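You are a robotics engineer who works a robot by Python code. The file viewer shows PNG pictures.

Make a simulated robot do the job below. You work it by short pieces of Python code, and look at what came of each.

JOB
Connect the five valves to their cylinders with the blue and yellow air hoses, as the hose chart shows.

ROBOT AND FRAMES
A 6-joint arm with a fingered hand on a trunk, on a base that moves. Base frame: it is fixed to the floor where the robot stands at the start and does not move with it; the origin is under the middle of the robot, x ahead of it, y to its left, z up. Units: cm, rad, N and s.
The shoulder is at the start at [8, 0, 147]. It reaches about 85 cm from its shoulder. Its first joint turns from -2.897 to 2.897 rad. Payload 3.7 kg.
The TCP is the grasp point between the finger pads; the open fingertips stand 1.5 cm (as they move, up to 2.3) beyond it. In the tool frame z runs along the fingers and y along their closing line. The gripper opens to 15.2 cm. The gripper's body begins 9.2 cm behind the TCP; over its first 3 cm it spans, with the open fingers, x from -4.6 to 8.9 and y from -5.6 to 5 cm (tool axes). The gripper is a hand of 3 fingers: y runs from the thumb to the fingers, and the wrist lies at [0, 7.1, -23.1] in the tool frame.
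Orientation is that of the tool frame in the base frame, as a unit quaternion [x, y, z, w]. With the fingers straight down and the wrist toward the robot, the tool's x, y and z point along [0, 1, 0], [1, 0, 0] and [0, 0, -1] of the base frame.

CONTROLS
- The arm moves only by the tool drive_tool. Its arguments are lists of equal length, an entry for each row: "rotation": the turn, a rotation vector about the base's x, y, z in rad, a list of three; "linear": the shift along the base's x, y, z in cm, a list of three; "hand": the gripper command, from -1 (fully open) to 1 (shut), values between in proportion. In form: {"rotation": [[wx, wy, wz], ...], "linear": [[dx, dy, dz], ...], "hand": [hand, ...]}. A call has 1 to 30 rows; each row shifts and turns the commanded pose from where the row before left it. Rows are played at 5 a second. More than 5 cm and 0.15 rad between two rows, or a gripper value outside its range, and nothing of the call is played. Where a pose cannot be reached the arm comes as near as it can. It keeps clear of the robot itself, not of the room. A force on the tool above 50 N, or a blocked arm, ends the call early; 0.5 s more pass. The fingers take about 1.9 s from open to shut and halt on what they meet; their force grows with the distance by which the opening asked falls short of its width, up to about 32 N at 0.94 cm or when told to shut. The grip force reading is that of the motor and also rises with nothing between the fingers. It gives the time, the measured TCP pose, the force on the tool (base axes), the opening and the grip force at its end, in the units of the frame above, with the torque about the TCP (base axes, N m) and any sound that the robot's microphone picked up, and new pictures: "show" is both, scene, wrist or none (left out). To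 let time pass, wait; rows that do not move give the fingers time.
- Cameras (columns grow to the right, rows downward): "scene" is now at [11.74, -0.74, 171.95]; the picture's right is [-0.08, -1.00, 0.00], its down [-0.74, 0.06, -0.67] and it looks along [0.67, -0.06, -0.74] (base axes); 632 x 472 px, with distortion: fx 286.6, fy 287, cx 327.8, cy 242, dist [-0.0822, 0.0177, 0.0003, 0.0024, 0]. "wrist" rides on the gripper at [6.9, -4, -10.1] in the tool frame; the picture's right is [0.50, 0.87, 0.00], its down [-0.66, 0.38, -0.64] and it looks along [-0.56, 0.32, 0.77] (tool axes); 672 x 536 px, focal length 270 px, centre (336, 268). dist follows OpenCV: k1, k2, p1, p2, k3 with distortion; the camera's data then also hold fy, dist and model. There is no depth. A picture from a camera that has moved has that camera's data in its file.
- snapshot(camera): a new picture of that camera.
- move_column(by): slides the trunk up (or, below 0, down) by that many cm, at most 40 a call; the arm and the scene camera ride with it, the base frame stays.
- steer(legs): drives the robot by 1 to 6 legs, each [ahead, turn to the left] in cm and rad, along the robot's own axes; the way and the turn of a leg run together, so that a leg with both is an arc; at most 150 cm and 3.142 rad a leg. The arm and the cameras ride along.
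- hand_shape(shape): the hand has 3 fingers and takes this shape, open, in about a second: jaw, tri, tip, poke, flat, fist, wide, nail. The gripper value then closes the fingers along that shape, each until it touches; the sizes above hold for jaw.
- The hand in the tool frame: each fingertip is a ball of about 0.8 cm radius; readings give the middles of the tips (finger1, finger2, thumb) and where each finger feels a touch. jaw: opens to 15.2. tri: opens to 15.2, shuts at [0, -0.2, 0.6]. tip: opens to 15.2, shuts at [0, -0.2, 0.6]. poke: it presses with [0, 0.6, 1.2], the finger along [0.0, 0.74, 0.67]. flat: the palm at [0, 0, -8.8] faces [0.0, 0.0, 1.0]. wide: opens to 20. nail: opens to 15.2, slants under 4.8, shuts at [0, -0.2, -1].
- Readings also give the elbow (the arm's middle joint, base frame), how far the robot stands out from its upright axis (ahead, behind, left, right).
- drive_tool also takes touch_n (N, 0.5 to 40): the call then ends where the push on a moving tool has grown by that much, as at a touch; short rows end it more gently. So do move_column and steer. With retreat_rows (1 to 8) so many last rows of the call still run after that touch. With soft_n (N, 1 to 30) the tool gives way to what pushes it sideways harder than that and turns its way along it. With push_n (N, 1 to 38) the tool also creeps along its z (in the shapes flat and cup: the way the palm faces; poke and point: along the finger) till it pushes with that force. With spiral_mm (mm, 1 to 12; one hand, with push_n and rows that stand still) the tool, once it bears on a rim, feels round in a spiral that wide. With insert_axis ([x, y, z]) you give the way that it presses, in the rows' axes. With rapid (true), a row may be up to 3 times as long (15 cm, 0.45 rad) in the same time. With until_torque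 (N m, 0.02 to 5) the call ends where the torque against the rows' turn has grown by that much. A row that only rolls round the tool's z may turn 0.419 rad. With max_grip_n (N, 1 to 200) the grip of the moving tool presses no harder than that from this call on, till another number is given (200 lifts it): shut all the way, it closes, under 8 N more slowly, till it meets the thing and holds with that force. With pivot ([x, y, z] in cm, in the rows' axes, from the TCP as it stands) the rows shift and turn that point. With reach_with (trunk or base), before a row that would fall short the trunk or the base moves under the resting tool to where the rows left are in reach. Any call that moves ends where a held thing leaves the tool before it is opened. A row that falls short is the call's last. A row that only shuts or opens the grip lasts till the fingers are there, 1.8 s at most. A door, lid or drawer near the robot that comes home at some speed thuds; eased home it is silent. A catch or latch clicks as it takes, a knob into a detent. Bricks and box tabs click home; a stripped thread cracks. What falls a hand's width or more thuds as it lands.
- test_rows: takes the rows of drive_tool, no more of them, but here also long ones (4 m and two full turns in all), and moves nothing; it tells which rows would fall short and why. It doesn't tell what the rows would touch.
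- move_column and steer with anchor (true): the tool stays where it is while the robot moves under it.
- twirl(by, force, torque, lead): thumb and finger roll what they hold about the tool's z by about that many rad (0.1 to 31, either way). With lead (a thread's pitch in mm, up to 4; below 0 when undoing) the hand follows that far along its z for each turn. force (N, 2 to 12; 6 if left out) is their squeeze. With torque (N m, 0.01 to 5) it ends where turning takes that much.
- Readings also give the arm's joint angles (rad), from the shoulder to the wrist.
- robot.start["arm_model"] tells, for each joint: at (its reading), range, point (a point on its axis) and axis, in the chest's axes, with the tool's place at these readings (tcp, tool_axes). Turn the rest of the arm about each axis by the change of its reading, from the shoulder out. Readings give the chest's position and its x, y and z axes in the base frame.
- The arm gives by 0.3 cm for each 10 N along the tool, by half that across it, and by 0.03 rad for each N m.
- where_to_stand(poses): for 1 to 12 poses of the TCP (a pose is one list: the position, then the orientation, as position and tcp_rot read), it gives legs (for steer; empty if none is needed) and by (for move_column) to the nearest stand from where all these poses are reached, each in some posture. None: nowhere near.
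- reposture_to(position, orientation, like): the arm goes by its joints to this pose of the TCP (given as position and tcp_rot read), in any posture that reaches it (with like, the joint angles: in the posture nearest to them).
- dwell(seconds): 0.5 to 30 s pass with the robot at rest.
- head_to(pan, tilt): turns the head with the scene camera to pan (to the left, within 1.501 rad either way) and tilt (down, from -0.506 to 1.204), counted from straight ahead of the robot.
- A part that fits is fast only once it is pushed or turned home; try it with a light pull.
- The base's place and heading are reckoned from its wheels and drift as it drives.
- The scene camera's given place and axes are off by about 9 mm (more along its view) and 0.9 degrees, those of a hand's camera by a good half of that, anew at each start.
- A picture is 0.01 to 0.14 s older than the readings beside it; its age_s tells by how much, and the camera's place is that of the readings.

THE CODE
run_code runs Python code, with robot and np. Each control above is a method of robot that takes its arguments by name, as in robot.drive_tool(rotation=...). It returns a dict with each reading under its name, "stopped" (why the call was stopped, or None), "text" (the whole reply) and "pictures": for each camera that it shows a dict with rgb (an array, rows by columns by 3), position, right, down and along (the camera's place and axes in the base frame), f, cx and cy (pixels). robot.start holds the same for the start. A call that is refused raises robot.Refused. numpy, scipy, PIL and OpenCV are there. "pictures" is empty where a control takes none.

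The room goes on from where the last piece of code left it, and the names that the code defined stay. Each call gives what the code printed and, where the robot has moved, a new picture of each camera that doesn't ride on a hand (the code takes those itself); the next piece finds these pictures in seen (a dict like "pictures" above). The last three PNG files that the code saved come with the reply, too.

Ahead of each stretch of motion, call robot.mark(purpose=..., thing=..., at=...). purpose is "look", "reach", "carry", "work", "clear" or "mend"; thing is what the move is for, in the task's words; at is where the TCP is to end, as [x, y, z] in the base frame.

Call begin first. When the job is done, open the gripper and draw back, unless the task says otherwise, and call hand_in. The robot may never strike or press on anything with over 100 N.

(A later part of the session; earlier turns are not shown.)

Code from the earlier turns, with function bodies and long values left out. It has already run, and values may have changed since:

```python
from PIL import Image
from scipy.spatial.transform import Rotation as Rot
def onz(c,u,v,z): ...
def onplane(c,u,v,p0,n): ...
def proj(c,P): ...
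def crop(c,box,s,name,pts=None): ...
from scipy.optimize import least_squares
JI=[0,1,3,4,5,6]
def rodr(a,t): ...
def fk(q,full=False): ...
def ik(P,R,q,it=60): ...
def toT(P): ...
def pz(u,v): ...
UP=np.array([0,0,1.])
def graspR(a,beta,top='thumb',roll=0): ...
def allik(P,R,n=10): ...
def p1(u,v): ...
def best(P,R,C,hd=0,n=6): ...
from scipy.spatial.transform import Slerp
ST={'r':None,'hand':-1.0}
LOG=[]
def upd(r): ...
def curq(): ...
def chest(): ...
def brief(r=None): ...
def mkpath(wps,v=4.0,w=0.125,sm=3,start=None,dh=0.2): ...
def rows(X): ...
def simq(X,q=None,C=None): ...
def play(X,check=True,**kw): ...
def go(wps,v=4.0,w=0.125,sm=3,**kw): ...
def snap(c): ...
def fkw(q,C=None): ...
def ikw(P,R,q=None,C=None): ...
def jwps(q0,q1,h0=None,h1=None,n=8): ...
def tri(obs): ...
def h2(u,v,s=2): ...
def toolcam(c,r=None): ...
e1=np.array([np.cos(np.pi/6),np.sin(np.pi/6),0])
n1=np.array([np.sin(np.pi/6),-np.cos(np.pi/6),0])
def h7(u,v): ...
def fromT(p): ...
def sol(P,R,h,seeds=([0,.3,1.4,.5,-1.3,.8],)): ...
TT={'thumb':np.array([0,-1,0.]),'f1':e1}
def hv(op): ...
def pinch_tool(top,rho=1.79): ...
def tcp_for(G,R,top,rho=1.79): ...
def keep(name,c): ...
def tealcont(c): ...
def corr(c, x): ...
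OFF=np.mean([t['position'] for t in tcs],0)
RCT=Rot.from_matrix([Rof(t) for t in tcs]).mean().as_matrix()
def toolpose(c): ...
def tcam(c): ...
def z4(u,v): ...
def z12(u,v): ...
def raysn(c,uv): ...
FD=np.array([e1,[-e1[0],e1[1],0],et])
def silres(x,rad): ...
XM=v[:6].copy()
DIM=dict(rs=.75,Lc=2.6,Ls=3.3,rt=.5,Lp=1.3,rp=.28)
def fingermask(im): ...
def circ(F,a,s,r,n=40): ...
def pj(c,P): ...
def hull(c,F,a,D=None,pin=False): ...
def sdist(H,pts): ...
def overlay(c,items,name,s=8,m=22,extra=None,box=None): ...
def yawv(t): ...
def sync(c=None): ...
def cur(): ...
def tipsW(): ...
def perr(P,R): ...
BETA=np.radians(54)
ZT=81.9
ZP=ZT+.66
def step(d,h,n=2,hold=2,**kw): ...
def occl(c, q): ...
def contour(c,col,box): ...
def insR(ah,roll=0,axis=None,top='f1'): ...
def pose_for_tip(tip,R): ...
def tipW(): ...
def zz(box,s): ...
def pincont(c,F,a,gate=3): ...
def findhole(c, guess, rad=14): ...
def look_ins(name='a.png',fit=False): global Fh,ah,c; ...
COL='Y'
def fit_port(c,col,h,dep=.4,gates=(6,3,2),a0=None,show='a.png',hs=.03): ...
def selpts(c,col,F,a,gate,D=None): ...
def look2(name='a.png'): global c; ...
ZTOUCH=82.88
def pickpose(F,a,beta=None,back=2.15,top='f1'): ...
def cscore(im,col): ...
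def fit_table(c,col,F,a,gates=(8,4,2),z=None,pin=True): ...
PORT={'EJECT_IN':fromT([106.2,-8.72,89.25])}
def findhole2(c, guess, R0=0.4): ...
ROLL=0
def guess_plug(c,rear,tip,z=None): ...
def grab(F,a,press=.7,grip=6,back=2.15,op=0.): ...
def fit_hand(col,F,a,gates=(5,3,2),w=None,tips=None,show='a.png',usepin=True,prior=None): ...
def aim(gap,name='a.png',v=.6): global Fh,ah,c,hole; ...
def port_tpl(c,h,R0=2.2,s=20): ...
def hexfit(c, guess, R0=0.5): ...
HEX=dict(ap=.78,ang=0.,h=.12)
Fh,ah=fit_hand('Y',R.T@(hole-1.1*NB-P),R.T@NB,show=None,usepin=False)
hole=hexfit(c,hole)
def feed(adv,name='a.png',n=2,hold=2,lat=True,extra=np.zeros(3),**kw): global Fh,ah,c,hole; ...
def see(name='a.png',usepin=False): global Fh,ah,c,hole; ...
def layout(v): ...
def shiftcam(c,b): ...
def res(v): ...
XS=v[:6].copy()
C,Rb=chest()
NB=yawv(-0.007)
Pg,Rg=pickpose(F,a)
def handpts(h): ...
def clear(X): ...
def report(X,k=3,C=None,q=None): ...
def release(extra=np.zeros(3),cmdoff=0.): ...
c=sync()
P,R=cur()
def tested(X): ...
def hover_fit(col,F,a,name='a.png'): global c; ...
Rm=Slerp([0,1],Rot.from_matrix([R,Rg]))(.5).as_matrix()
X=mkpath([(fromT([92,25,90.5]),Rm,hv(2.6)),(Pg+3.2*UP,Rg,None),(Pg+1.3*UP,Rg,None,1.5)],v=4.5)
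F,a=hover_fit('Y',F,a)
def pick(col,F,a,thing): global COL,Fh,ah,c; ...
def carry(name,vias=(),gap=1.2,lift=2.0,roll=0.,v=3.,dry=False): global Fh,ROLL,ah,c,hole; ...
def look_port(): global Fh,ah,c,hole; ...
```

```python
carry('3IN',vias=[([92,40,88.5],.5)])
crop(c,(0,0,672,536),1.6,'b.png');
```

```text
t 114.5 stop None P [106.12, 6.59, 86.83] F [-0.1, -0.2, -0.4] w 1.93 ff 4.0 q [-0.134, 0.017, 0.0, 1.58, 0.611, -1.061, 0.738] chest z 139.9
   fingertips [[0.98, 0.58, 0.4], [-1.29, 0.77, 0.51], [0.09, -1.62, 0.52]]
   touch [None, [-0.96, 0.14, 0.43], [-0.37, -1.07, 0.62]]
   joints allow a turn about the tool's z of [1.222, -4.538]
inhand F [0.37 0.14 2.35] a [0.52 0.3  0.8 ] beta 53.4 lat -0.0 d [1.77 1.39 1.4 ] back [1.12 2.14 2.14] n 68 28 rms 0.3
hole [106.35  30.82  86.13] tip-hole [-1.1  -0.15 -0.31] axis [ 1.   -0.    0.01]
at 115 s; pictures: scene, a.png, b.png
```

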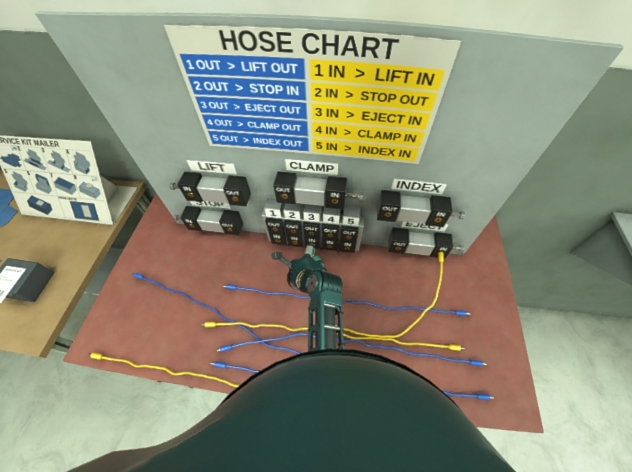

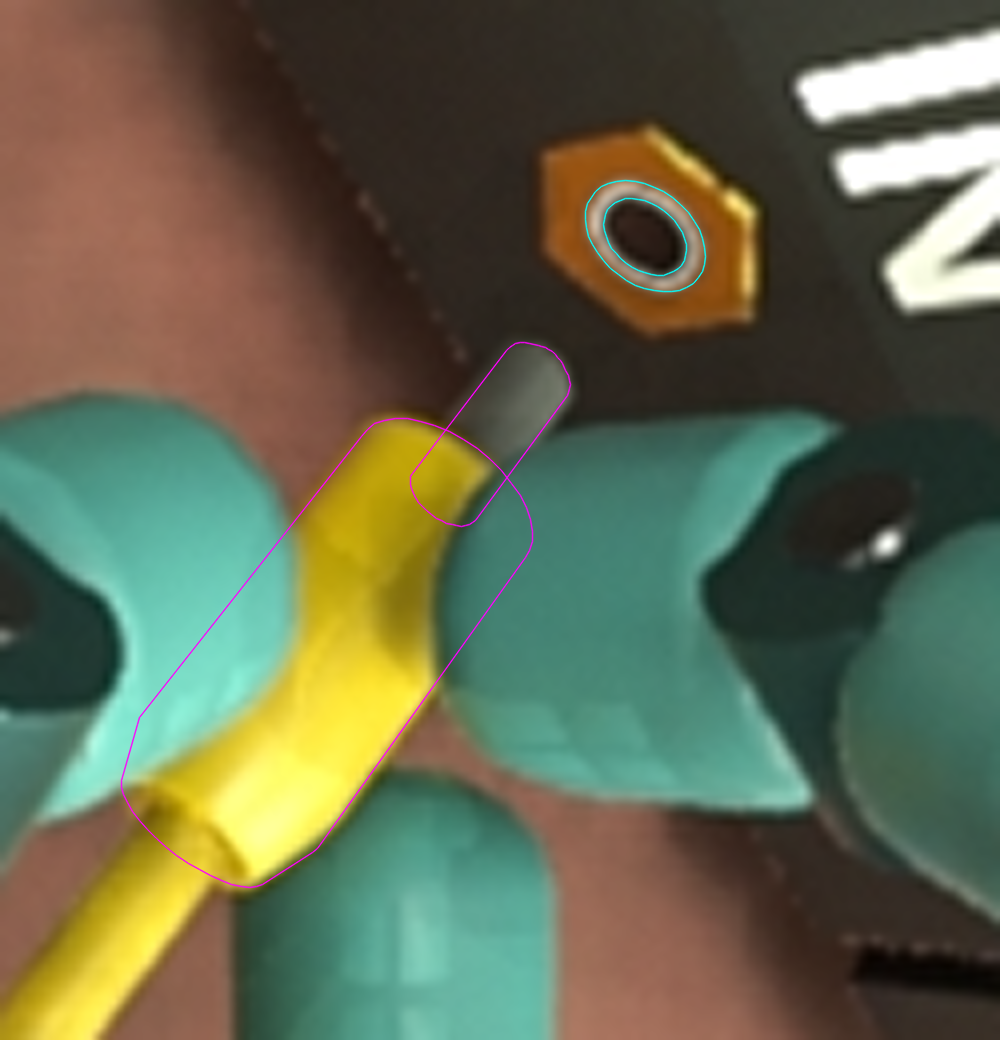

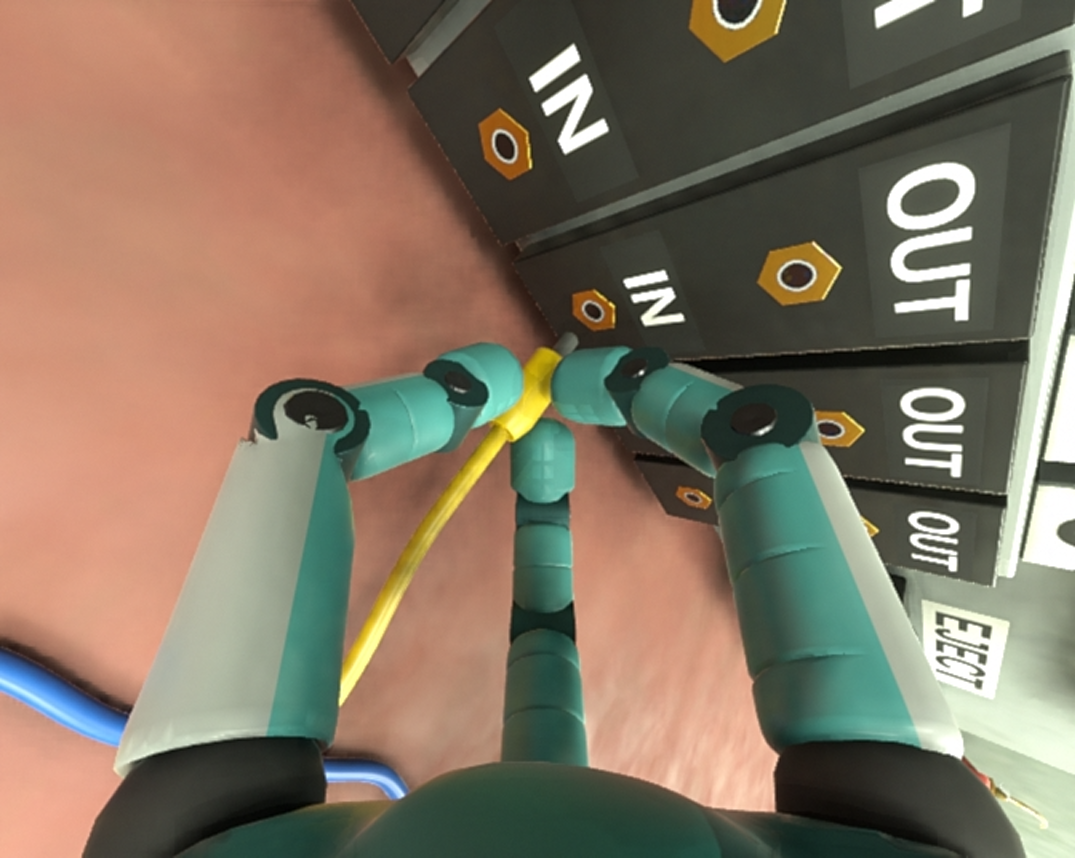

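```python
def register(ks,R0=.7):
    # find the listed ports in the hand picture and fit one common shift of the board
    uv=[pj(c,hexfit(c,PORT[k]+(hole-PORT[CURP]),R0))[0] for k in ks]; P_=np.array([PORT[k] for k in ks])
    s=least_squares(lambda d:(pj(c,P_+d)-uv).ravel(),np.zeros(3),loss='soft_l1'); print('shift',toT(s.x),'res',s.fun.round(1)); return s.x
CURP='3IN'
d=register(['3IN','2IN','3OUT','5IN'])
```

```text
shift [ 0.38  0.11 -0.31] res [-0.9  0.2  0.1  1.8  1.2 -1.2 -1.3 -0.2]
at 115 s; pictures: none, as the robot has not moved
```

```python
def aim(gap,name='a.png',v=.6,bias=np.zeros(3)):
    Ri=insR(ah,ROLL); r=go([(pose_for_tip(hole-gap*NB+bias,Ri),Ri,None)],v=v,sm=1); see(name,usepin=True)
hole=onplane(c,*pj(c,hole)[0],fromT([106.62,30.7,86]),NB); print(toT(hole))
robot.mark(purpose="work",thing="push the yellow plug into 3 IN",at=pose_for_tip(hole+1.3*NB,cur()[1]).tolist())
aim(.25)
```

```text
[106.62  30.66  85.89]
inhand F [0.4  0.13 2.33] a [0.54 0.3  0.79] beta 52.2 lat 0.6 d [1.76 1.4  1.39] back [1.08 2.15 2.12] n 69 30 rms 0.34
hole [106.62  30.54  85.71] tip-hole [-0.41  0.13  0.24] axis [1.   0.   0.02] F [-0.18 -0.56 -1.  ]
at 115 s; pictures: scene, a.png
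```

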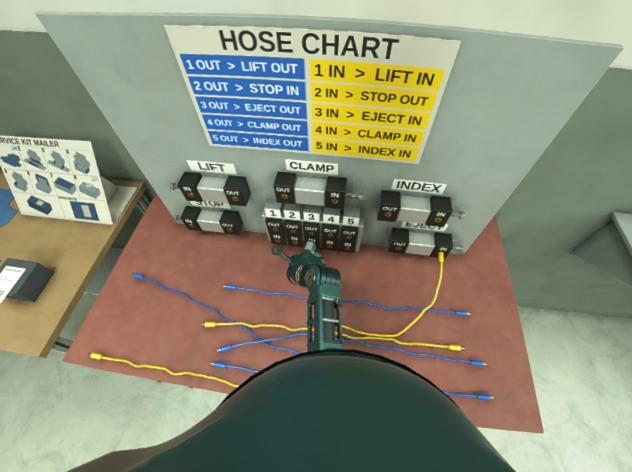

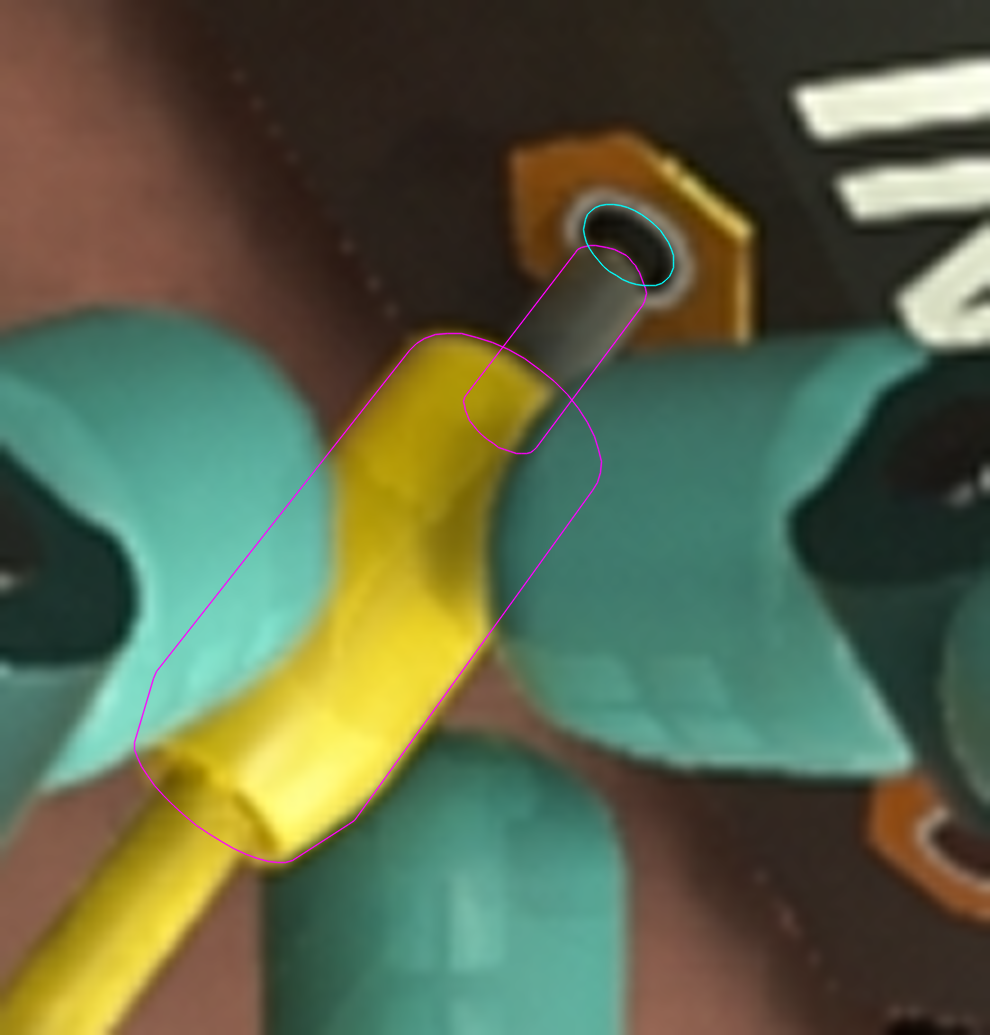

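```python
for l in LOG[-2:]:
    q=np.array(l['joint angles'])[JI]; Pq,_=fk(q); print(toT(np.array(l['position'])),toT(Rb@Pq+np.array([50.55,8.88,139.95])),l['chest position'])
print(toT(cur()[0]))
D_=[]
for l in LOG[5:]:
    q=np.array(l['joint angles'])[JI]; Pq,_=fk(q); Rc=np.array(l['chest axes']).T
    D_.append(np.r_[l['time'],toT(np.array(l['position'])-Rc@Pq),toT(np.array(l['chest position']))])
print(np.array(D_))
```

```text
[101.82  30.61  86.83] [101.84  30.55  86.73] [50.61, 8.87, 139.9]
[102.9   30.58  86.95] [102.92  30.66  86.84] [50.61, 8.86, 139.9]
[102.79  30.61  86.97]
[[ 32.4   47.19  20.19 141.16  47.25  20.1  141.05]
 [ 33.7   47.2   20.18 140.92  47.26  20.11 141.05]
 [ 34.8   47.11  20.17 141.06  47.25  20.12 141.05]
 [ 36.7   47.14  20.29 141.22  46.99  20.2  141.12]
 [ 38.5   47.2   20.25 141.17  47.19  20.09 141.11]
 [ 39.6   47.    20.3  141.06  47.16  20.26 141.05]
 [ 40.6   47.11  20.11 141.06  47.18  20.16 141.16]
 [ 42.3   47.25  20.26 140.93  47.3   20.26 141.1 ]
 [ 43.6   47.19  20.13 141.1   47.32  20.24 141.1 ]
 [ 47.5   47.19  20.27 141.06  47.33  20.23 141.1 ]
 [ 49.2   47.2   20.04 141.07  47.33  20.23 141.1 ]
 [ 50.6   47.22  20.27 141.18  47.3   20.23 141.1 ]
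 [ 51.8   47.2   20.16 141.1   47.32  20.25 141.1 ]
 [ 53.4   46.99  20.19 141.14  47.28  20.25 141.1 ]
 [ 54.4   47.03  20.13 141.07  47.02  20.13 141.07]
 [ 56.5   47.13  20.2  141.15  47.17  20.16 141.05]
 [ 58.8   47.22  20.18 141.18  47.14  20.19 141.05]
 [ 60.3   46.94  20.33 141.05  46.91  20.23 141.03]
 [ 61.6   47.22  20.31 141.1   47.11  20.12 141.22]
 [ 62.7   47.2   20.22 141.12  47.09  20.13 141.22]
 [ 65.8   47.25  20.03 141.02  47.1   20.14 141.22]
 [ 68.1   47.11  20.25 141.09  47.11  20.23 141.22]
 [ 71.6   47.24  20.3  141.09  47.17  20.23 141.03]
 [ 72.5   47.1   20.17 141.16  47.18  20.19 141.03]
 [ 74.4   47.34  20.13 141.09  47.16  20.23 141.03]
 [ 77.2   47.24  20.13 141.01  47.17  20.24 141.03]
 [ 78.3   47.28  20.15 136.17  47.15  20.22 136.24]
 [ 80.2   47.01  20.33 136.19  46.93  20.28 136.18]
 [ 83.1   47.17  20.22 136.19  47.18  20.22 136.09]
 [ 83.8   47.29  20.25 136.1   47.21  20.19 136.09]
 [ 84.7   47.18  20.22 136.26  47.16  20.23 136.09]
 [ 86.2   47.12  20.19 136.2   47.14  20.23 136.09]
 [ 87.5   47.11  20.07 136.07  47.08  20.17 136.2 ]
 [ 89.7   47.13  20.19 136.16  47.09  20.17 136.07]
 [ 91.8   47.17  20.3  136.28  47.07  20.19 136.07]
 [ 93.3   47.07  20.15 136.09  47.02  20.16 136.16]
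 [ 95.2   46.86  20.26 136.13  46.93  20.25 136.25]
 [ 97.1   46.85  20.13 136.24  46.88  20.23 136.25]
 [ 98.2   46.73  20.13 136.16  46.79  20.2  136.08]
 [ 99.7   47.25  20.2  136.15  47.25  20.24 136.22]
 [100.8   47.31  20.24 136.09  47.43  20.16 136.21]
 [103.8   47.16  20.15 136.12  47.13  20.17 136.13]
 [104.9   47.19  20.16 140.03  47.16  20.13 139.98]
 [108.7   47.13  20.24 140.01  47.14  20.16 139.97]
 [110.5   47.23  20.22 140.04  47.06  20.23 139.97]
 [114.5   47.1   20.26 139.98  47.26  20.17 139.9 ]
 [115.4   47.09  20.12 139.99  47.26  20.16 139.9 ]]
at 115 s; pictures: none, as the robot has not moved
```

```python
CH={'key':None,'acc':[]}
def fkpos(l):
    q=np.array(l['joint angles'])[JI]; Pq,_=fk(q); return np.array(l['chest axes']).T@Pq
def sway(l):
    Fm=np.array(l.get('mean force',l['force'])); return np.array([Fm[0],Fm[1],0])*.024*(np.linalg.norm(Fm)>2)
def newstand(): CH['acc']=[]
def sync(c=None):
    c=dict(c or snap('wrist')); r=ST['r']; Pc,Rc=toolpose(c); Pr=np.array(r['position']); Rr_=Rot.from_quat(r['tcp_rot']).as_matrix()
    base=fkpos(r)+sway(r)
    if CH['key']!=r['time']: CH['acc'].append((Pc+Pr+base+np.array(r['chest position'])-sway(r))/3-base); CH['key']=r['time']
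    A=np.array(CH['acc'][-8:]); Pf=base+A.mean(0)
    P=.25*Pc+.25*Pr+.5*Pf; R=Rot.from_matrix([Rc,Rr_]).mean().as_matrix()
    c['position']=P+R@OFF; c['right'],c['down'],c['along']=(R@RCT).T; c['tips']=r['fingertips']
    ST['w']=c; ST['pose']=(P,R); ST['pose_t']=r['time']; ST['dev']=(toT(Pc-P),toT(Pr-P),toT(Pf-P)); return corr(c,XM)
CH['acc']=[(np.array(l['position'])+fkpos(l)+np.array(l['chest position'])-sway(l))/2-fkpos(l)-sway(l)/2 for l in LOG[-5:-1]]
see(usepin=True); print(ST['dev'])
```

```text
inhand F [0.41 0.13 2.31] a [0.54 0.3  0.79] beta 52.0 lat 0.7 d [1.75 1.4  1.39] back [1.06 2.14 2.1 ] n 69 26 rms 0.29
hole [106.62  30.62  85.79] tip-hole [-0.31  0.07  0.15] axis [1.   0.   0.02] F [-0.18 -0.56 -1.  ]
(array([-0.11, -0.01,  0.02]), array([-0.  , -0.04, -0.  ]), array([ 0.06,  0.02, -0.01]))
at 115 s; pictures: a.png
```

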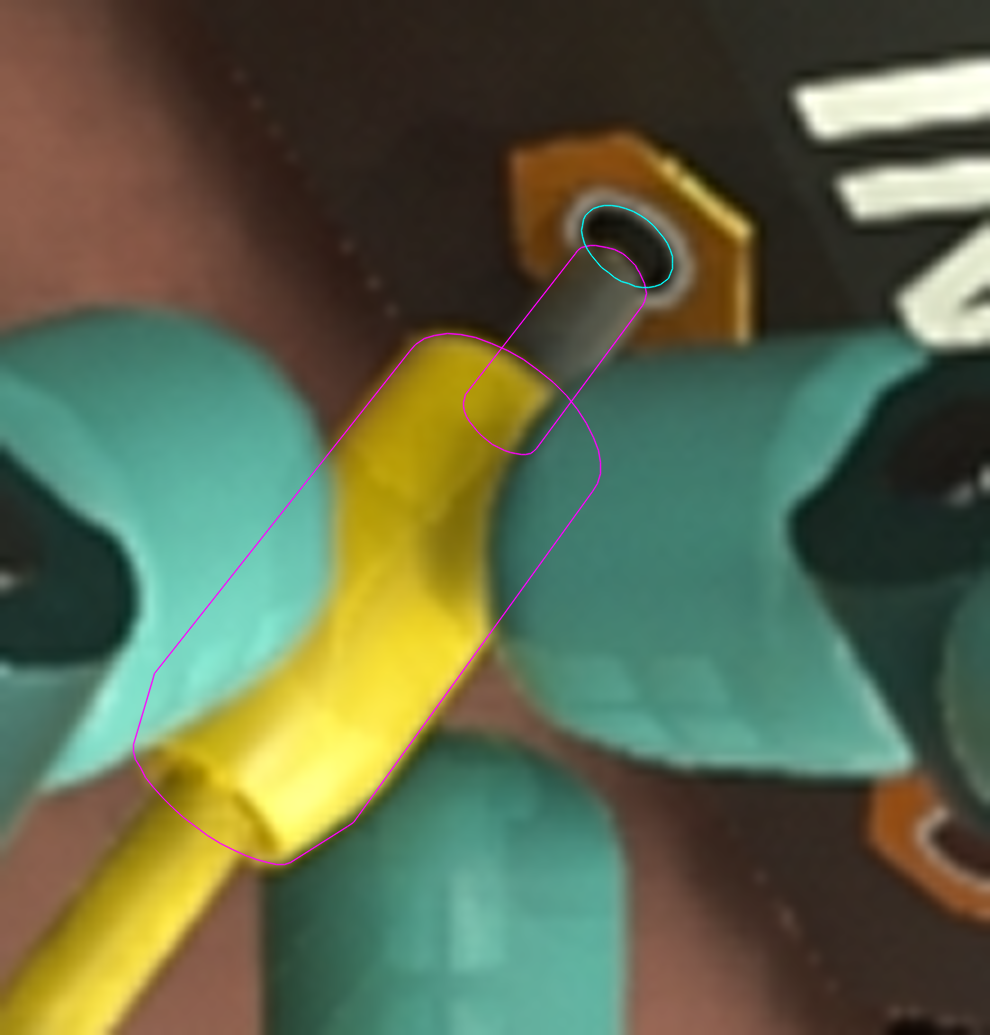

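```python
e=hole-tipW(); e-=NB*(e@NB)
feed(.75,n=5,hold=0,lat=False,extra=e*.7,touch_n=3)
```

```text
t 117.2 stop stopped in row 6: the held thing left the tool; the commanded pose is now the measured one P [107.92, 6.28, 86.91] F [-0.5, 0.0, -0.4] w 1.41 ff 5.3 q [-0.141, 0.075, 0.0, 1.522, 0.585, -1.065, 0.761] chest z 139.9
   fingertips [[0.67, 0.47, 0.29], [-0.8, 0.35, 0.27], [-0.03, -1.26, 0.4]]
   joints allow a turn about the tool's z of [1.222, -4.538]
   stopped in row 6 the held thing left the tool; the commanded pose is now the measured one
inhand F [0.43 0.08 2.32] a [0.53 0.31 0.79] beta 52.0 lat 0.2 d [1.58 1.   1.  ] back [1.35 2.19 2.16] n 0 0 rms None
hole [106.62  30.7   85.93] tip-hole [ 0.41  0.05 -0.09] axis [ 1.   -0.01  0.03] F [-0.49 -0.11 -0.4 ]
at 117 s; pictures: scene, a.png
```

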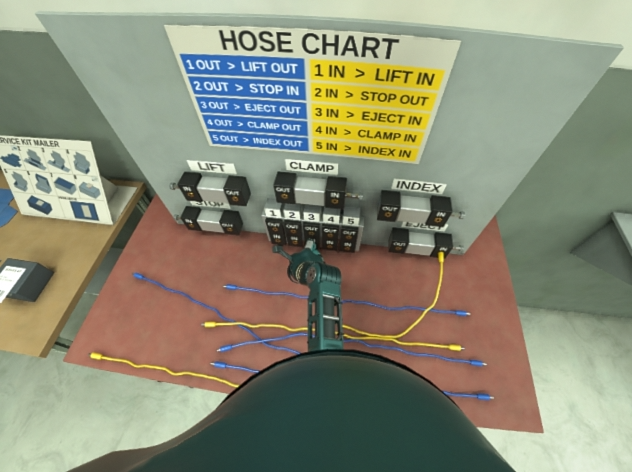

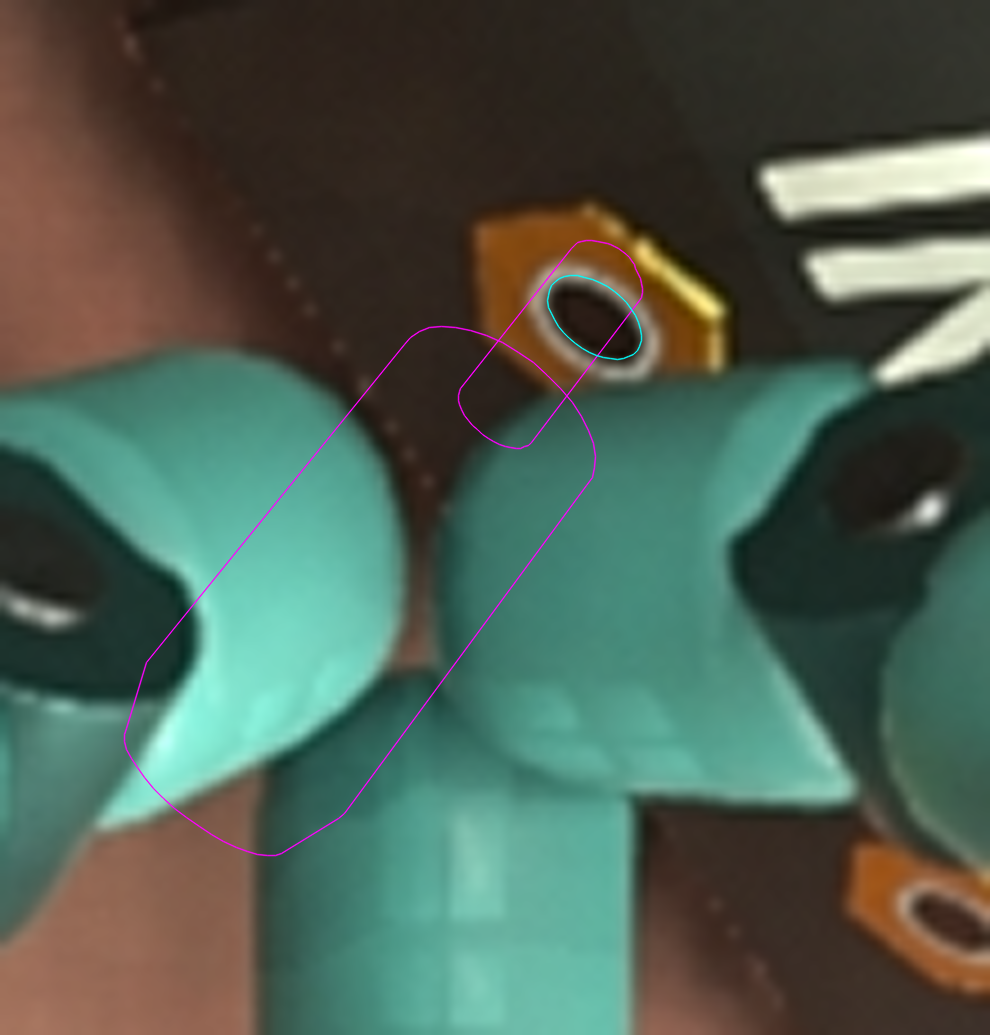

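```python
import inspect,time
c=sync(); Image.fromarray(c['rgb']).save('a.png')
s=corr(snap('scene'),XS); crop(s,(0,0,632,472),2,'b.png')
brief(); print(toT(cur()[0]))
```

```text
t 117.2 stop stopped in row 6: the held thing left the tool; the commanded pose is now the measured one P [107.92, 6.28, 86.91] F [-0.5, 0.0, -0.4] w 1.41 ff 5.3 q [-0.141, 0.075, 0.0, 1.522, 0.585, -1.065, 0.761] chest z 139.9
   fingertips [[0.67, 0.47, 0.29], [-0.8, 0.35, 0.27], [-0.03, -1.26, 0.4]]
   joints allow a turn about the tool's z of [1.222, -4.538]
   stopped in row 6 the held thing left the tool; the commanded pose is now the measured one
[103.62  30.65  86.85]
at 117 s; pictures: a.png, b.png
```

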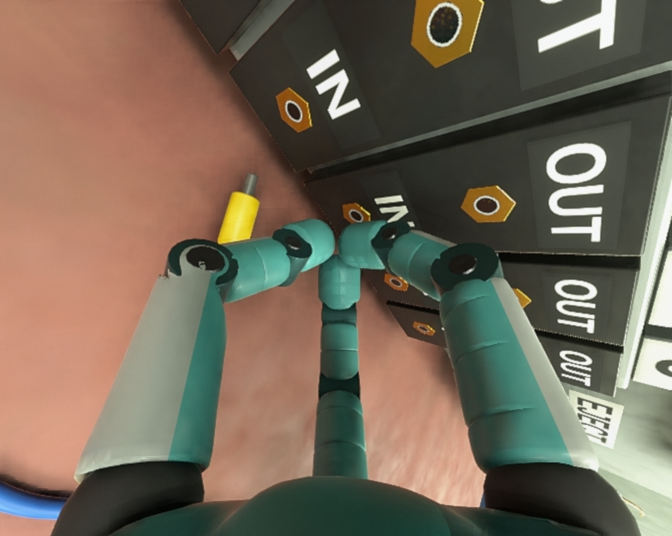

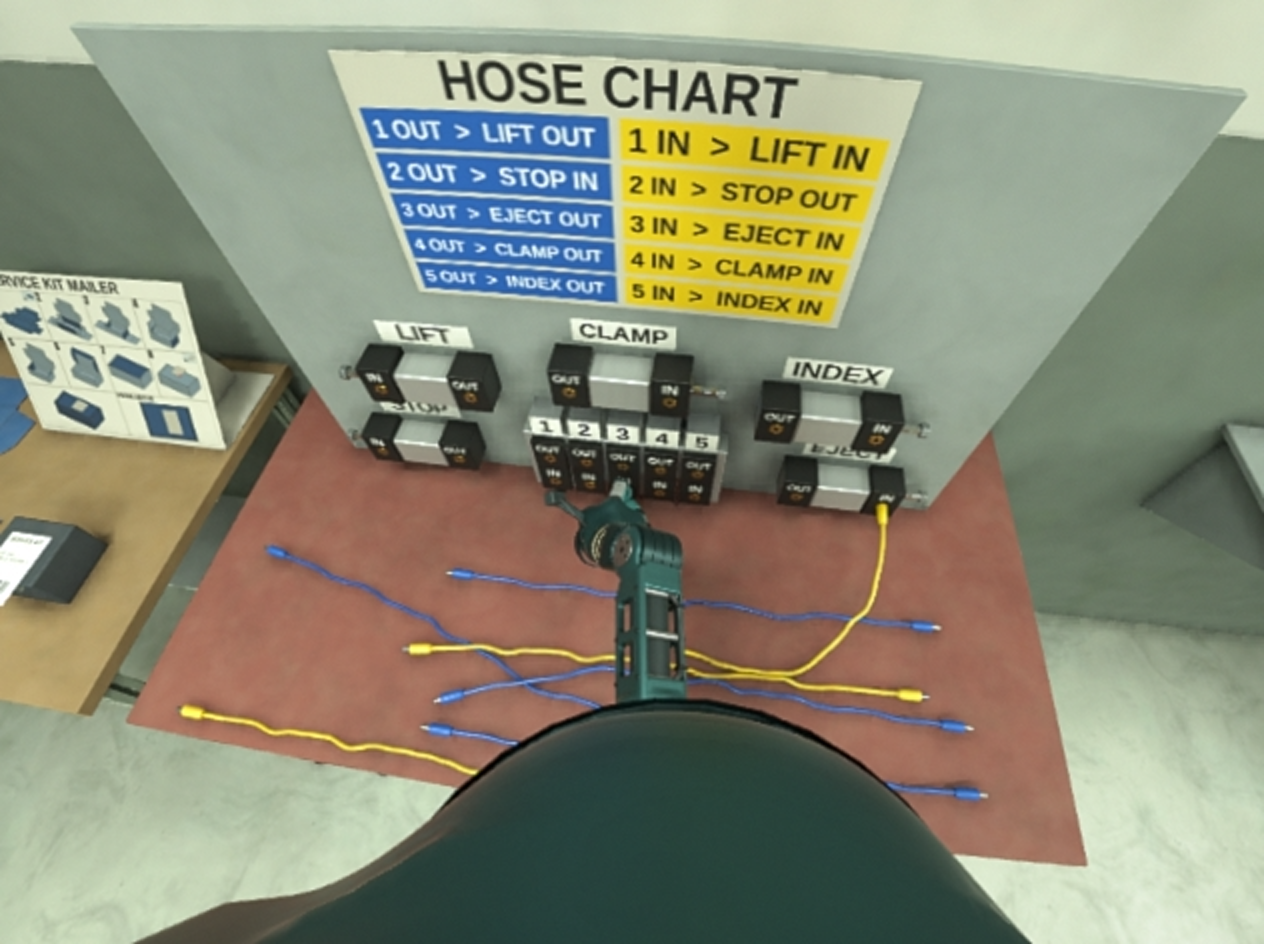

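```python
print(DIM,BETA,ZTOUCH,ROLL,HEX)
F,a=guess_plug(c,(231,252),(252,175)); print(toT(F),toT(a))
F=onz(c,245,197,ZP); 
F,a,q,e=fit_table(c,'Y',F,a,gates=(9,5,3,2)); print(toT(F),toT(a),e)
overlay(c,[(F,a,q)],'a.png',6,45)
```

```text
{'rs': 0.65, 'Lc': np.float64(2.4988397518563925), 'Ls': np.float64(2.859030367232636), 'rt': np.float64(0.5189715560649608), 'Lp': 1.3, 'rp': 0.25} 0.9424777960769379 82.88 0.0 {'ap': 0.79, 'ang': 0.0, 'h': 0.08}
len 4.0
[104.03  34.31  82.56] [0.88 0.47 0.  ]
[104.03  34.32  82.56] [0.9  0.44 0.  ] 0.6597974631748057
at 117 s; pictures: a.png
```

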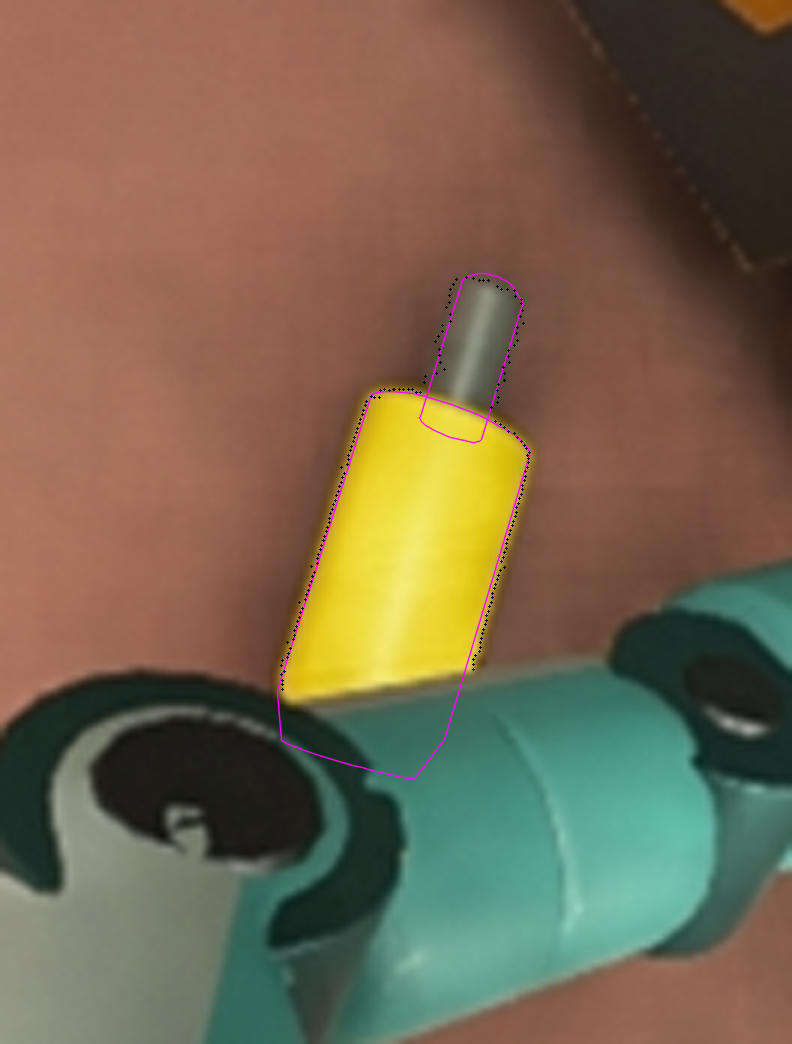

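```python
for i,r in enumerate(LOG):
    if 'position' not in r: continue
    t=r.get('touch')
    print(i,r['time'],r.get('shape'),toT(np.array(r['position'])).round(1),'F',r.get('force'),'w',r.get('grip_width'),'ff',r.get('finger_force'),'T',None if t is None else [x is not None for x in t],(r['stopped'] or '')[:40])
print(ST['r']['text'])
```

```text
0 19.1 jaw [22.9 23.7 79.7] F [-0.4, 0.0, -0.5] w 15.15 ff 0.1 T None 
1 24.3 jaw [ 44.8  12.1 100.9] F [0.0, 0.1, 0.2] w 5.34 ff 0.1 T None 
2 27.8 jaw [ 87.1  -3.6 100.8] F [0.5, 0.1, 0.2] w 5.34 ff 0.0 T None 
3 29.1 jaw [ 87.1  -3.7 100.9] F [0.1, 1.0, -0.1] w 5.34 ff 0.1 T None 
4 30.4 jaw [87.  -3.8 95. ] F [-0.1, -0.1, -0.1] w 5.34 ff 0.1 T None 
5 32.4 jaw [ 84.8 -24.3  88.9] F [0.7, 0.3, 0.3] w 3.14 ff 0.0 T None 
6 33.7 jaw [ 84.8 -26.8  84.2] F [-0.4, -0.4, 0.1] w 2.7 ff 0.0 T None 
7 34.8 jaw [ 84.6 -26.9  84.2] F [-0.4, 0.0, -0.4] w 2.7 ff 0.1 T [False, False, True] stopped in row 3: the force on the tool 
8 36.7 jaw [ 85.  -26.9  84.4] F [0.9, -0.5, 4.3] w 1.34 ff 26.1 T None stopped in row 6: the held thing left th
9 38.5 jaw [ 85.  -26.9  84.4] F [-0.7, -0.3, 0.2] w 2.81 ff 0.1 T None 
10 39.6 jaw [ 84.6 -26.9  83.8] F [1.1, 1.6, 4.5] w 2.39 ff 3.2 T [False, True, True] 
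11 40.6 jaw [ 84.6 -26.9  84.7] F [0.8, 0.3, 0.1] w 2.4 ff 0.0 T None stopped in row 3: the held thing left th
12 42.3 jaw [ 84.6 -26.9  83.8] F [0.5, 0.2, 3.3] w 1.18 ff 6.2 T [True, True, True] 
13 43.6 jaw [ 84.5 -26.9  86.6] F [-1.6, 0.8, -0.4] w 1.14 ff 4.0 T [True, True, True] 
14 47.5 jaw [96.4 -6.9 92. ] F [-0.7, -0.2, -0.4] w 1.13 ff 4.5 T [True, True, True] 
15 49.2 jaw [101.8  -8.7  90.5] F [1.6, -0.3, -0.5] w 1.13 ff 3.8 T [True, True, True] 
16 50.6 jaw [102.9  -8.7  90.5] F [-1.0, 0.1, 0.1] w 1.25 ff 4.9 T [True, True, True] stopped in row 5: the force on the tool 
17 51.8 jaw [102.9  -8.8  90.5] F [-0.1, 1.0, -0.6] w 1.25 ff 5.6 T [True, True, True] stopped in row 4: the force on the tool 
18 53.4 jaw [103.1  -8.8  90.6] F [-0.8, -0.2, 0.1] w 1.19 ff 7.6 T [True, True, True] 
19 54.4 jaw [103.6  -8.9  90.4] F [-4.1, 1.1, 1.8] w 1.03 ff 10.2 T [False, True, True] 
20 56.5 jaw [103.7  -8.8  89.8] F [-1.0, 0.2, 0.4] w 3.07 ff 0.0 T [True, False, False] 
21 58.8 jaw [103.   -8.6  90. ] F [-0.8, 1.3, 1.0] w 2.29 ff 12.9 T [True, True, True] 
22 60.3 jaw [103.3  -8.8  90. ] F [-7.7, 2.3, 2.4] w 2.15 ff 18.1 T [True, True, True] 
23 61.6 jaw [103.5  -8.5  89.4] F [0.6, -0.2, 0.3] w 2.7 ff 0.1 T [False, True, True] 
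24 62.7 jaw [103.1  -8.6  89.2] F [-0.2, 0.6, 0.3] w 4.12 ff 0.0 T None 
25 65.8 jaw [ 99.6 -15.8  85.4] F [0.7, 0.7, -0.1] w 2.59 ff 0.1 T None 
26 68.1 jaw [ 99.3 -16.   83.8] F [1.4, 0.3, 8.1] w 1.47 ff 6.2 T [True, True, True] 
27 71.6 jaw [102.1  -8.5  90.2] F [0.1, -0.4, -0.3] w 1.35 ff 3.7 T [True, True, True] 
28 72.5 jaw [102.6  -9.   90.3] F [0.1, 0.2, -0.1] w 1.4 ff 4.5 T [True, True, True] 
29 74.4 jaw [103.6  -8.8  90.2] F [0.3, 0.2, 0.7] w 0.16 ff 0.0 T None stopped in row 6: the held thing left th
30 77.2 jaw [101.3 -13.5  90.3] F [1.2, 0.3, -0.2] w 2.53 ff 0.0 T None 
31 78.3 jaw [101.4 -13.5  85.4] F [0.3, -0.3, 0.1] w 2.53 ff 0.1 T None 
32 80.2 jaw [101.1 -13.5  83.8] F [1.0, 2.5, 6.9] w 1.98 ff 9.1 T [True, True, True] 
33 83.1 jaw [101.9  -8.7  90. ] F [-0.1, 0.0, -0.2] w 1.87 ff 4.0 T [False, True, True] 
34 83.8 jaw [102.8  -8.9  90.2] F [-0.2, 0.2, -0.2] w 1.87 ff 4.6 T [False, True, True] 
35 84.7 jaw [103.   -8.7  90.4] F [0.4, -0.2, -0.7] w 1.87 ff 4.1 T [False, True, True] 
36 86.2 jaw [103.1  -8.6  90.2] F [-1.0, 0.4, -0.1] w 1.85 ff 4.3 T [False, True, True] 
37 87.5 jaw [103.4  -8.7  90.2] F [-3.1, 0.9, 0.0] w 1.59 ff 8.4 T [True, True, True] 
38 89.7 jaw [102.8  -8.7  89.1] F [-0.9, -0.5, 0.0] w 3.52 ff 0.0 T None 
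39 91.8 jaw [102.9  -8.6  89.7] F [0.6, 0.0, 2.3] w 1.34 ff 20.2 T [True, True, True] 
40 93.3 jaw [103.4  -8.8  89.6] F [-4.4, 2.2, 1.7] w 1.35 ff 20.2 T [True, True, True] 
41 95.2 jaw [103.6  -8.6  89.7] F [-10.7, 3.4, 2.4] w 1.39 ff 19.6 T [True, True, True] 
42 97.1 jaw [104.1  -8.8  89.8] F [-13.4, 3.6, 2.3] w 1.35 ff 20.0 T [True, True, True] 
43 98.2 jaw [104.1  -8.8  89.8] F [-15.3, 4.5, 2.9] w 1.36 ff 20.3 T [True, True, True] 
44 99.7 jaw [104.   -8.6  89.8] F [1.2, -2.0, 1.1] w 1.36 ff 20.6 T [True, True, True] 
45 100.8 jaw [103.9  -8.6  89.8] F [7.1, -2.2, 1.2] w 1.31 ff 19.4 T [True, True, True] 
46 103.8 jaw [101.   -8.6  92.8] F [0.2, -0.1, 0.0] w 3.64 ff 0.0 T None 
47 104.9 jaw [101.   -8.7  96.6] F [-0.5, -0.1, 1.1] w 3.64 ff 0.1 T None 
48 108.7 jaw [86.  47.2 85.4] F [-0.6, -0.1, 0.7] w 2.58 ff 0.1 T None 
49 110.5 jaw [86.  47.5 83.8] F [-1.2, 0.7, 7.6] w 2.1 ff 8.9 T [False, True, True] 
50 114.5 jaw [101.8  30.6  86.8] F [-0.1, -0.2, -0.4] w 1.93 ff 4.0 T [False, True, True] 
51 115.4 jaw [102.9  30.6  87. ] F [-0.3, -0.5, -1.0] w 1.93 ff 4.2 T [False, True, True] 
52 117.2 jaw [103.6  30.7  86.9] F [-0.5, 0.0, -0.4] w 1.41 ff 5.3 T None stopped in row 6: the held thing left th
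time: 117.2
position: [107.92, 6.28, 86.91]
tcp_rot: [0.884, 0.127, 0.417, 0.169]
force: [-0.5, 0.0, -0.4]
torque: [0.03, -0.01, 0.01]
grip_width: 1.41
finger_force: 5.3
shape: jaw
fingertips: [[0.67, 0.47, 0.29], [-0.8, 0.35, 0.27], [-0.03, -1.26, 0.4]]
joint angles: [-0.141, 0.075, 0.0, 1.522, 0.585, -1.065, 0.761]
elbow: [64.39, 6.67, 106.14]
joints allow a turn about the tool's z of: [1.222, -4.538]
trunk travel left (down, up): [-76.0, 8.0]
robot x, y, heading: [50.59, 8.88, -0.228]
stands out: [58.5, 26.8, 30.4, 30.4]
chest position: [50.6, 8.87, 139.9]
chest axes: [[0.9738, -0.2275, 0.0], [0.2275, 0.9738, 0.0], [0.0, 0.0, 1.0]]
head pan, tilt: [0.122, 0.998]
stopped in row 6: the held thing left the tool; the commanded pose is now the measured one
at 117 s; pictures: none, as the robot has not moved
```

```python
np.set_printoptions(linewidth=200)
for i in list(range(10,23))+list(range(26,30))+list(range(32,41))+list(range(49,53)):
    r=LOG[i]; t=np.array(r['fingertips'])
    print(i,r['time'],'rho',np.hypot(t[:,0],t[:,1]).round(2),'z',t[:,2],'d23',np.linalg.norm(t[1]-t[2]).round(2),'ff',r['finger_force'],'w',r['grip_width'],r.get('touch'))
print(TT,e1,n1)
print(Fh,ah)
print(robot.start['text'])
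```

```text
10 39.6 rho [1.43 1.54 1.45] z [0.26 0.44 0.4 ] d23 2.6 ff 3.2 w 2.39 [None, [-1.29, 0.28, 0.61], [-0.4, -1.3, 0.83]]
11 40.6 rho [1.96 1.92 2.02] z [0.65 0.64 0.58] d23 3.41 ff 0.0 w 2.4 None
12 42.3 rho [0.64 1.47 1.37] z [0.44 0.51 0.47] d23 2.49 ff 6.2 w 1.18 [[0.24, 0.15, 1.14], [-1.13, 0.21, 0.58], [-0.36, -0.97, 0.61]]
13 43.6 rho [0.64 1.65 1.37] z [0.44 0.58 0.47] d23 2.6 ff 4.0 w 1.14 [[-0.06, 0.14, 0.85], [-1.11, 0.27, 0.56], [-0.39, -0.83, 0.64]]
14 47.5 rho [0.64 1.49 1.37] z [0.44 0.64 0.47] d23 2.53 ff 4.5 w 1.13 [[-0.08, 0.1, 0.82], [-1.09, 0.24, 0.59], [-0.41, -0.99, 0.63]]
15 49.2 rho [0.64 1.49 1.37] z [0.44 0.64 0.47] d23 2.53 ff 3.8 w 1.13 [[-0.12, 0.1, 0.85], [-1.12, 0.21, 0.57], [-0.38, -1.03, 0.46]]
16 50.6 rho [0.64 1.55 1.37] z [0.44 0.52 0.47] d23 2.56 ff 4.9 w 1.25 [[-0.06, 0.13, 0.84], [-1.16, 0.22, 0.58], [-0.42, -0.92, 0.63]]
17 51.8 rho [0.64 1.49 1.37] z [0.44 0.55 0.47] d23 2.49 ff 5.6 w 1.25 [[0.05, 0.03, 0.87], [-0.92, 0.2, 0.59], [-0.4, -0.97, 0.56]]
18 53.4 rho [0.37 1.43 1.36] z [0.44 0.4  0.46] d23 2.46 ff 7.6 w 1.19 [[-0.01, 0.14, 1.13], [-1.02, 0.1, 0.62], [-0.36, -0.94, 0.61]]
19 54.4 rho [0.19 1.14 1.1 ] z [0.31 0.38 0.41] d23 1.96 ff 10.2 w 1.03 [None, [-0.87, 0.15, 1.01], [-0.22, -0.66, 0.59]]
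20 56.5 rho [2.34 2.38 2.29] z [0.59 0.56 0.62] d23 4.04 ff 0.0 w 3.07 [[2.43, 1.39, 1.25], None, None]
21 58.8 rho [0.71 1.23 1.66] z [0.02 0.36 0.46] d23 2.48 ff 12.9 w 2.29 [[0.31, 0.21, 0.9], [-0.93, 0.07, 0.51], [-0.29, -1.1, 0.48]]
22 60.3 rho [0.3  1.23 1.36] z [-0.11  0.36  0.34] d23 2.23 ff 18.1 w 2.15 [[-0.02, 0.04, 0.7], [-0.89, 0.06, 0.83], [-0.41, -0.99, 0.41]]
26 68.1 rho [0.69 1.55 1.5 ] z [0.5  0.49 0.54] d23 2.66 ff 6.2 w 1.47 [[0.22, 0.33, 1.35], [-1.09, 0.11, 0.59], [-0.42, -1.27, 0.77]]
27 71.6 rho [0.67 1.43 1.5 ] z [0.44 0.54 0.54] d23 2.53 ff 3.7 w 1.35 [[-0.08, 0.04, 0.91], [-0.99, 0.18, 0.6], [-0.39, -0.97, 0.53]]
28 72.5 rho [0.67 1.43 1.5 ] z [0.44 0.54 0.54] d23 2.53 ff 4.5 w 1.4 [[-0.15, -0.08, 0.89], [-1.02, 0.21, 0.68], [-0.38, -0.94, 0.56]]
29 74.4 rho [0.53 1.21 1.13] z [0.65 0.72 0.6 ] d23 2.02 ff 0.0 w 0.16 None
32 80.2 rho [0.55 1.49 1.39] z [0.11 0.42 0.48] d23 2.49 ff 9.1 w 1.98 [[0.11, 0.15, 0.88], [-1.15, 0.19, 0.46], [-0.3, -1.14, 0.84]]
33 83.1 rho [1.01 1.57 1.57] z [0.3  0.48 0.5 ] d23 2.71 ff 4.0 w 1.87 [None, [-1.13, 0.22, 0.63], [-0.4, -1.12, 0.61]]
34 83.8 rho [1.01 1.57 1.57] z [0.3  0.48 0.5 ] d23 2.71 ff 4.6 w 1.87 [None, [-1.11, 0.24, 0.66], [-0.44, -1.19, 0.62]]
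35 84.7 rho [1.01 1.57 1.57] z [0.3  0.48 0.5 ] d23 2.71 ff 4.1 w 1.87 [None, [-1.07, 0.13, 0.69], [-0.55, -1.1, 0.63]]
36 86.2 rho [1.01 1.46 1.63] z [0.3  0.49 0.54] d23 2.65 ff 4.3 w 1.85 [None, [-1.03, 0.11, 0.73], [-0.48, -1.09, 0.7]]
37 87.5 rho [0.41 1.3  1.39] z [-0.08  0.4   0.5 ] d23 2.41 ff 8.4 w 1.59 [[0.08, 0.11, 0.81], [-1.02, 0.05, 0.59], [-0.39, -0.94, 0.56]]
38 89.7 rho [2.64 2.64 2.61] z [0.51 0.6  0.6 ] d23 4.51 ff 0.0 w 3.52 None
39 91.8 rho [1.19 1.23 1.53] z [0.65 0.48 0.46] d23 2.4 ff 20.2 w 1.34 [[0.76, 0.43, 1.06], [-0.53, 0.15, 0.41], [-0.1, -1.01, 0.39]]
40 93.3 rho [1.19 1.23 1.53] z [0.65 0.48 0.46] d23 2.4 ff 20.2 w 1.35 [[0.79, 0.4, 1.09], [-0.59, 0.23, 0.38], [-0.03, -0.98, 0.4]]
49 110.5 rho [0.58 1.41 1.42] z [0.01 0.42 0.39] d23 2.45 ff 8.9 w 2.1 [None, [-0.97, 0.22, 0.48], [-0.44, -1.33, 0.82]]
50 114.5 rho [1.14 1.5  1.62] z [0.4  0.51 0.52] d23 2.76 ff 4.0 w 1.93 [None, [-0.96, 0.14, 0.43], [-0.37, -1.07, 0.62]]
51 115.4 rho [1.14 1.5  1.62] z [0.4  0.51 0.52] d23 2.76 ff 4.2 w 1.93 [None, [-0.98, 0.15, 0.49], [-0.4, -1.07, 0.6]]
52 117.2 rho [0.82 0.87 1.26] z [0.29 0.27 0.4 ] d23 1.79 ff 5.3 w 1.41 None
{'thumb': array([ 0., -1.,  0.]), 'f1': array([0.87, 0.5 , 0.  ])} [0.87 0.5  0.  ] [ 0.5  -0.87  0.  ]
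[0.43 0.08 2.32] [0.53 0.31 0.79]
time: 0.0
position: [32.99, -0.02, 79.86]
tcp_rot: [0.707, 0.707, 0.001, 0.0]
force: [-0.7, -0.8, -0.2]
torque: [0.04, -0.02, 0.02]
grip_width: 15.15
finger_force: 0.2
shape: jaw
fingertips: [[7.25, 4.25, 0.6], [-7.29, 4.21, 0.63], [0.04, -8.41, 0.61]]
joint angles: [0.0, 0.129, 0.0, 1.157, 0.0, -1.986, 0.0]
elbow: [15.54, -0.25, 113.47]
trunk travel left (down, up): [-83.0, 1.0]
robot x, y, heading: [-0.2, 0.46, -0.002]
stands out: [45.1, 26.8, 30.4, 30.4]
chest position: [-0.04, 0.04, 146.94]
chest axes: [[1.0, 0.0, 0.0], [0.0, 1.0, 0.0], [0.0, 0.0, 1.0]]
head pan, tilt: [-0.084, 0.831]
at 117 s; pictures: none, as the robot has not moved
```

```python
print({k:toT(v).round(2).tolist() for k,v in PORT.items()})
FY,aY=F.copy(),a.copy()
c=sync(); CURP='3_IN' if '3_IN' in PORT else [k for k in PORT if k.startswith('3') and 'IN' in k][0]
print(CURP,toT(hole))
ks=[k for k in PORT if k[0] in '2345']
h0=ST['hand']; ST['hand']=0
for k in ks:
    g=PORT[k]+(hole-PORT[CURP]); h=hexfit(c,g,.7); print(k,pj(c,g).round(1),pj(c,h).round(1),toT(h-PORT[k]))
ST['hand']=h0
overlay(c,[],'a.png',2,box=(250,0,560,360),extra=[circ(PORT[k]+(hole-PORT[CURP]),NB,0,.45) for k in ks])
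```

```text
{'EJECT_IN': [106.2, -8.72, 89.25], 'LIFT_IN': [106.74, 63.64, 104.6], 'LIFT_OUT': [106.65, 50.72, 104.6], 'STOP_IN': [106.79, 69.58, 89.25], 'STOP_OUT': [106.69, 56.66, 89.25], 'CLAMP_OUT': [106.54, 37.04, 107.58], 'CLAMP_IN': [106.45, 24.12, 107.58], 'INDEX_OUT': [106.34, 10.24, 104.6], 'INDEX_IN': [106.25, -2.69, 104.6], 'EJECT_OUT': [106.3, 4.21, 89.25], '1OUT': [106.43, 41.55, 92.46], '2OUT': [106.39, 36.02, 92.46], '3OUT': [106.35, 30.48, 92.46], '4OUT': [106.31, 24.94, 92.46], '5OUT': [106.27, 19.41, 92.46], '1IN': [106.43, 41.55, 86.03], '2IN': [106.39, 36.02, 86.03], '3IN': [106.35, 30.48, 86.03], '4IN': [106.31, 24.94, 86.03], '5IN': [106.27, 19.41, 86.03]}
3IN [106.62  30.7   85.93]
2OUT [[450.5  15. ]] [[442.8  26.2]] [ 0.27  0.1  -0.32]
3OUT [[492.5 202.8]] [[485.6 205.7]] [ 0.27  0.12 -0.34]
4OUT [[513.9 298.4]] [[508.  297.8]] [ 0.27  0.2  -0.34]
5OUT [[526.9 356.3]] [[512.9 358.2]] [ 0.26 -0.52 -0.88]
2IN [[292.9 109.4]] [[293.2 111.2]] [ 0.27  0.16 -0.14]
3IN [[355.5 214.8]] [[355.4 215.2]] [ 0.27  0.2  -0.12]
4IN [[395.7 282.5]] [[395.2 282.4]] [ 0.27  0.22 -0.14]
5IN [[423.7 329.6]] [[422.9 328.6]] [ 0.27  0.34 -0.12]
at 117 s; pictures: a.png
```

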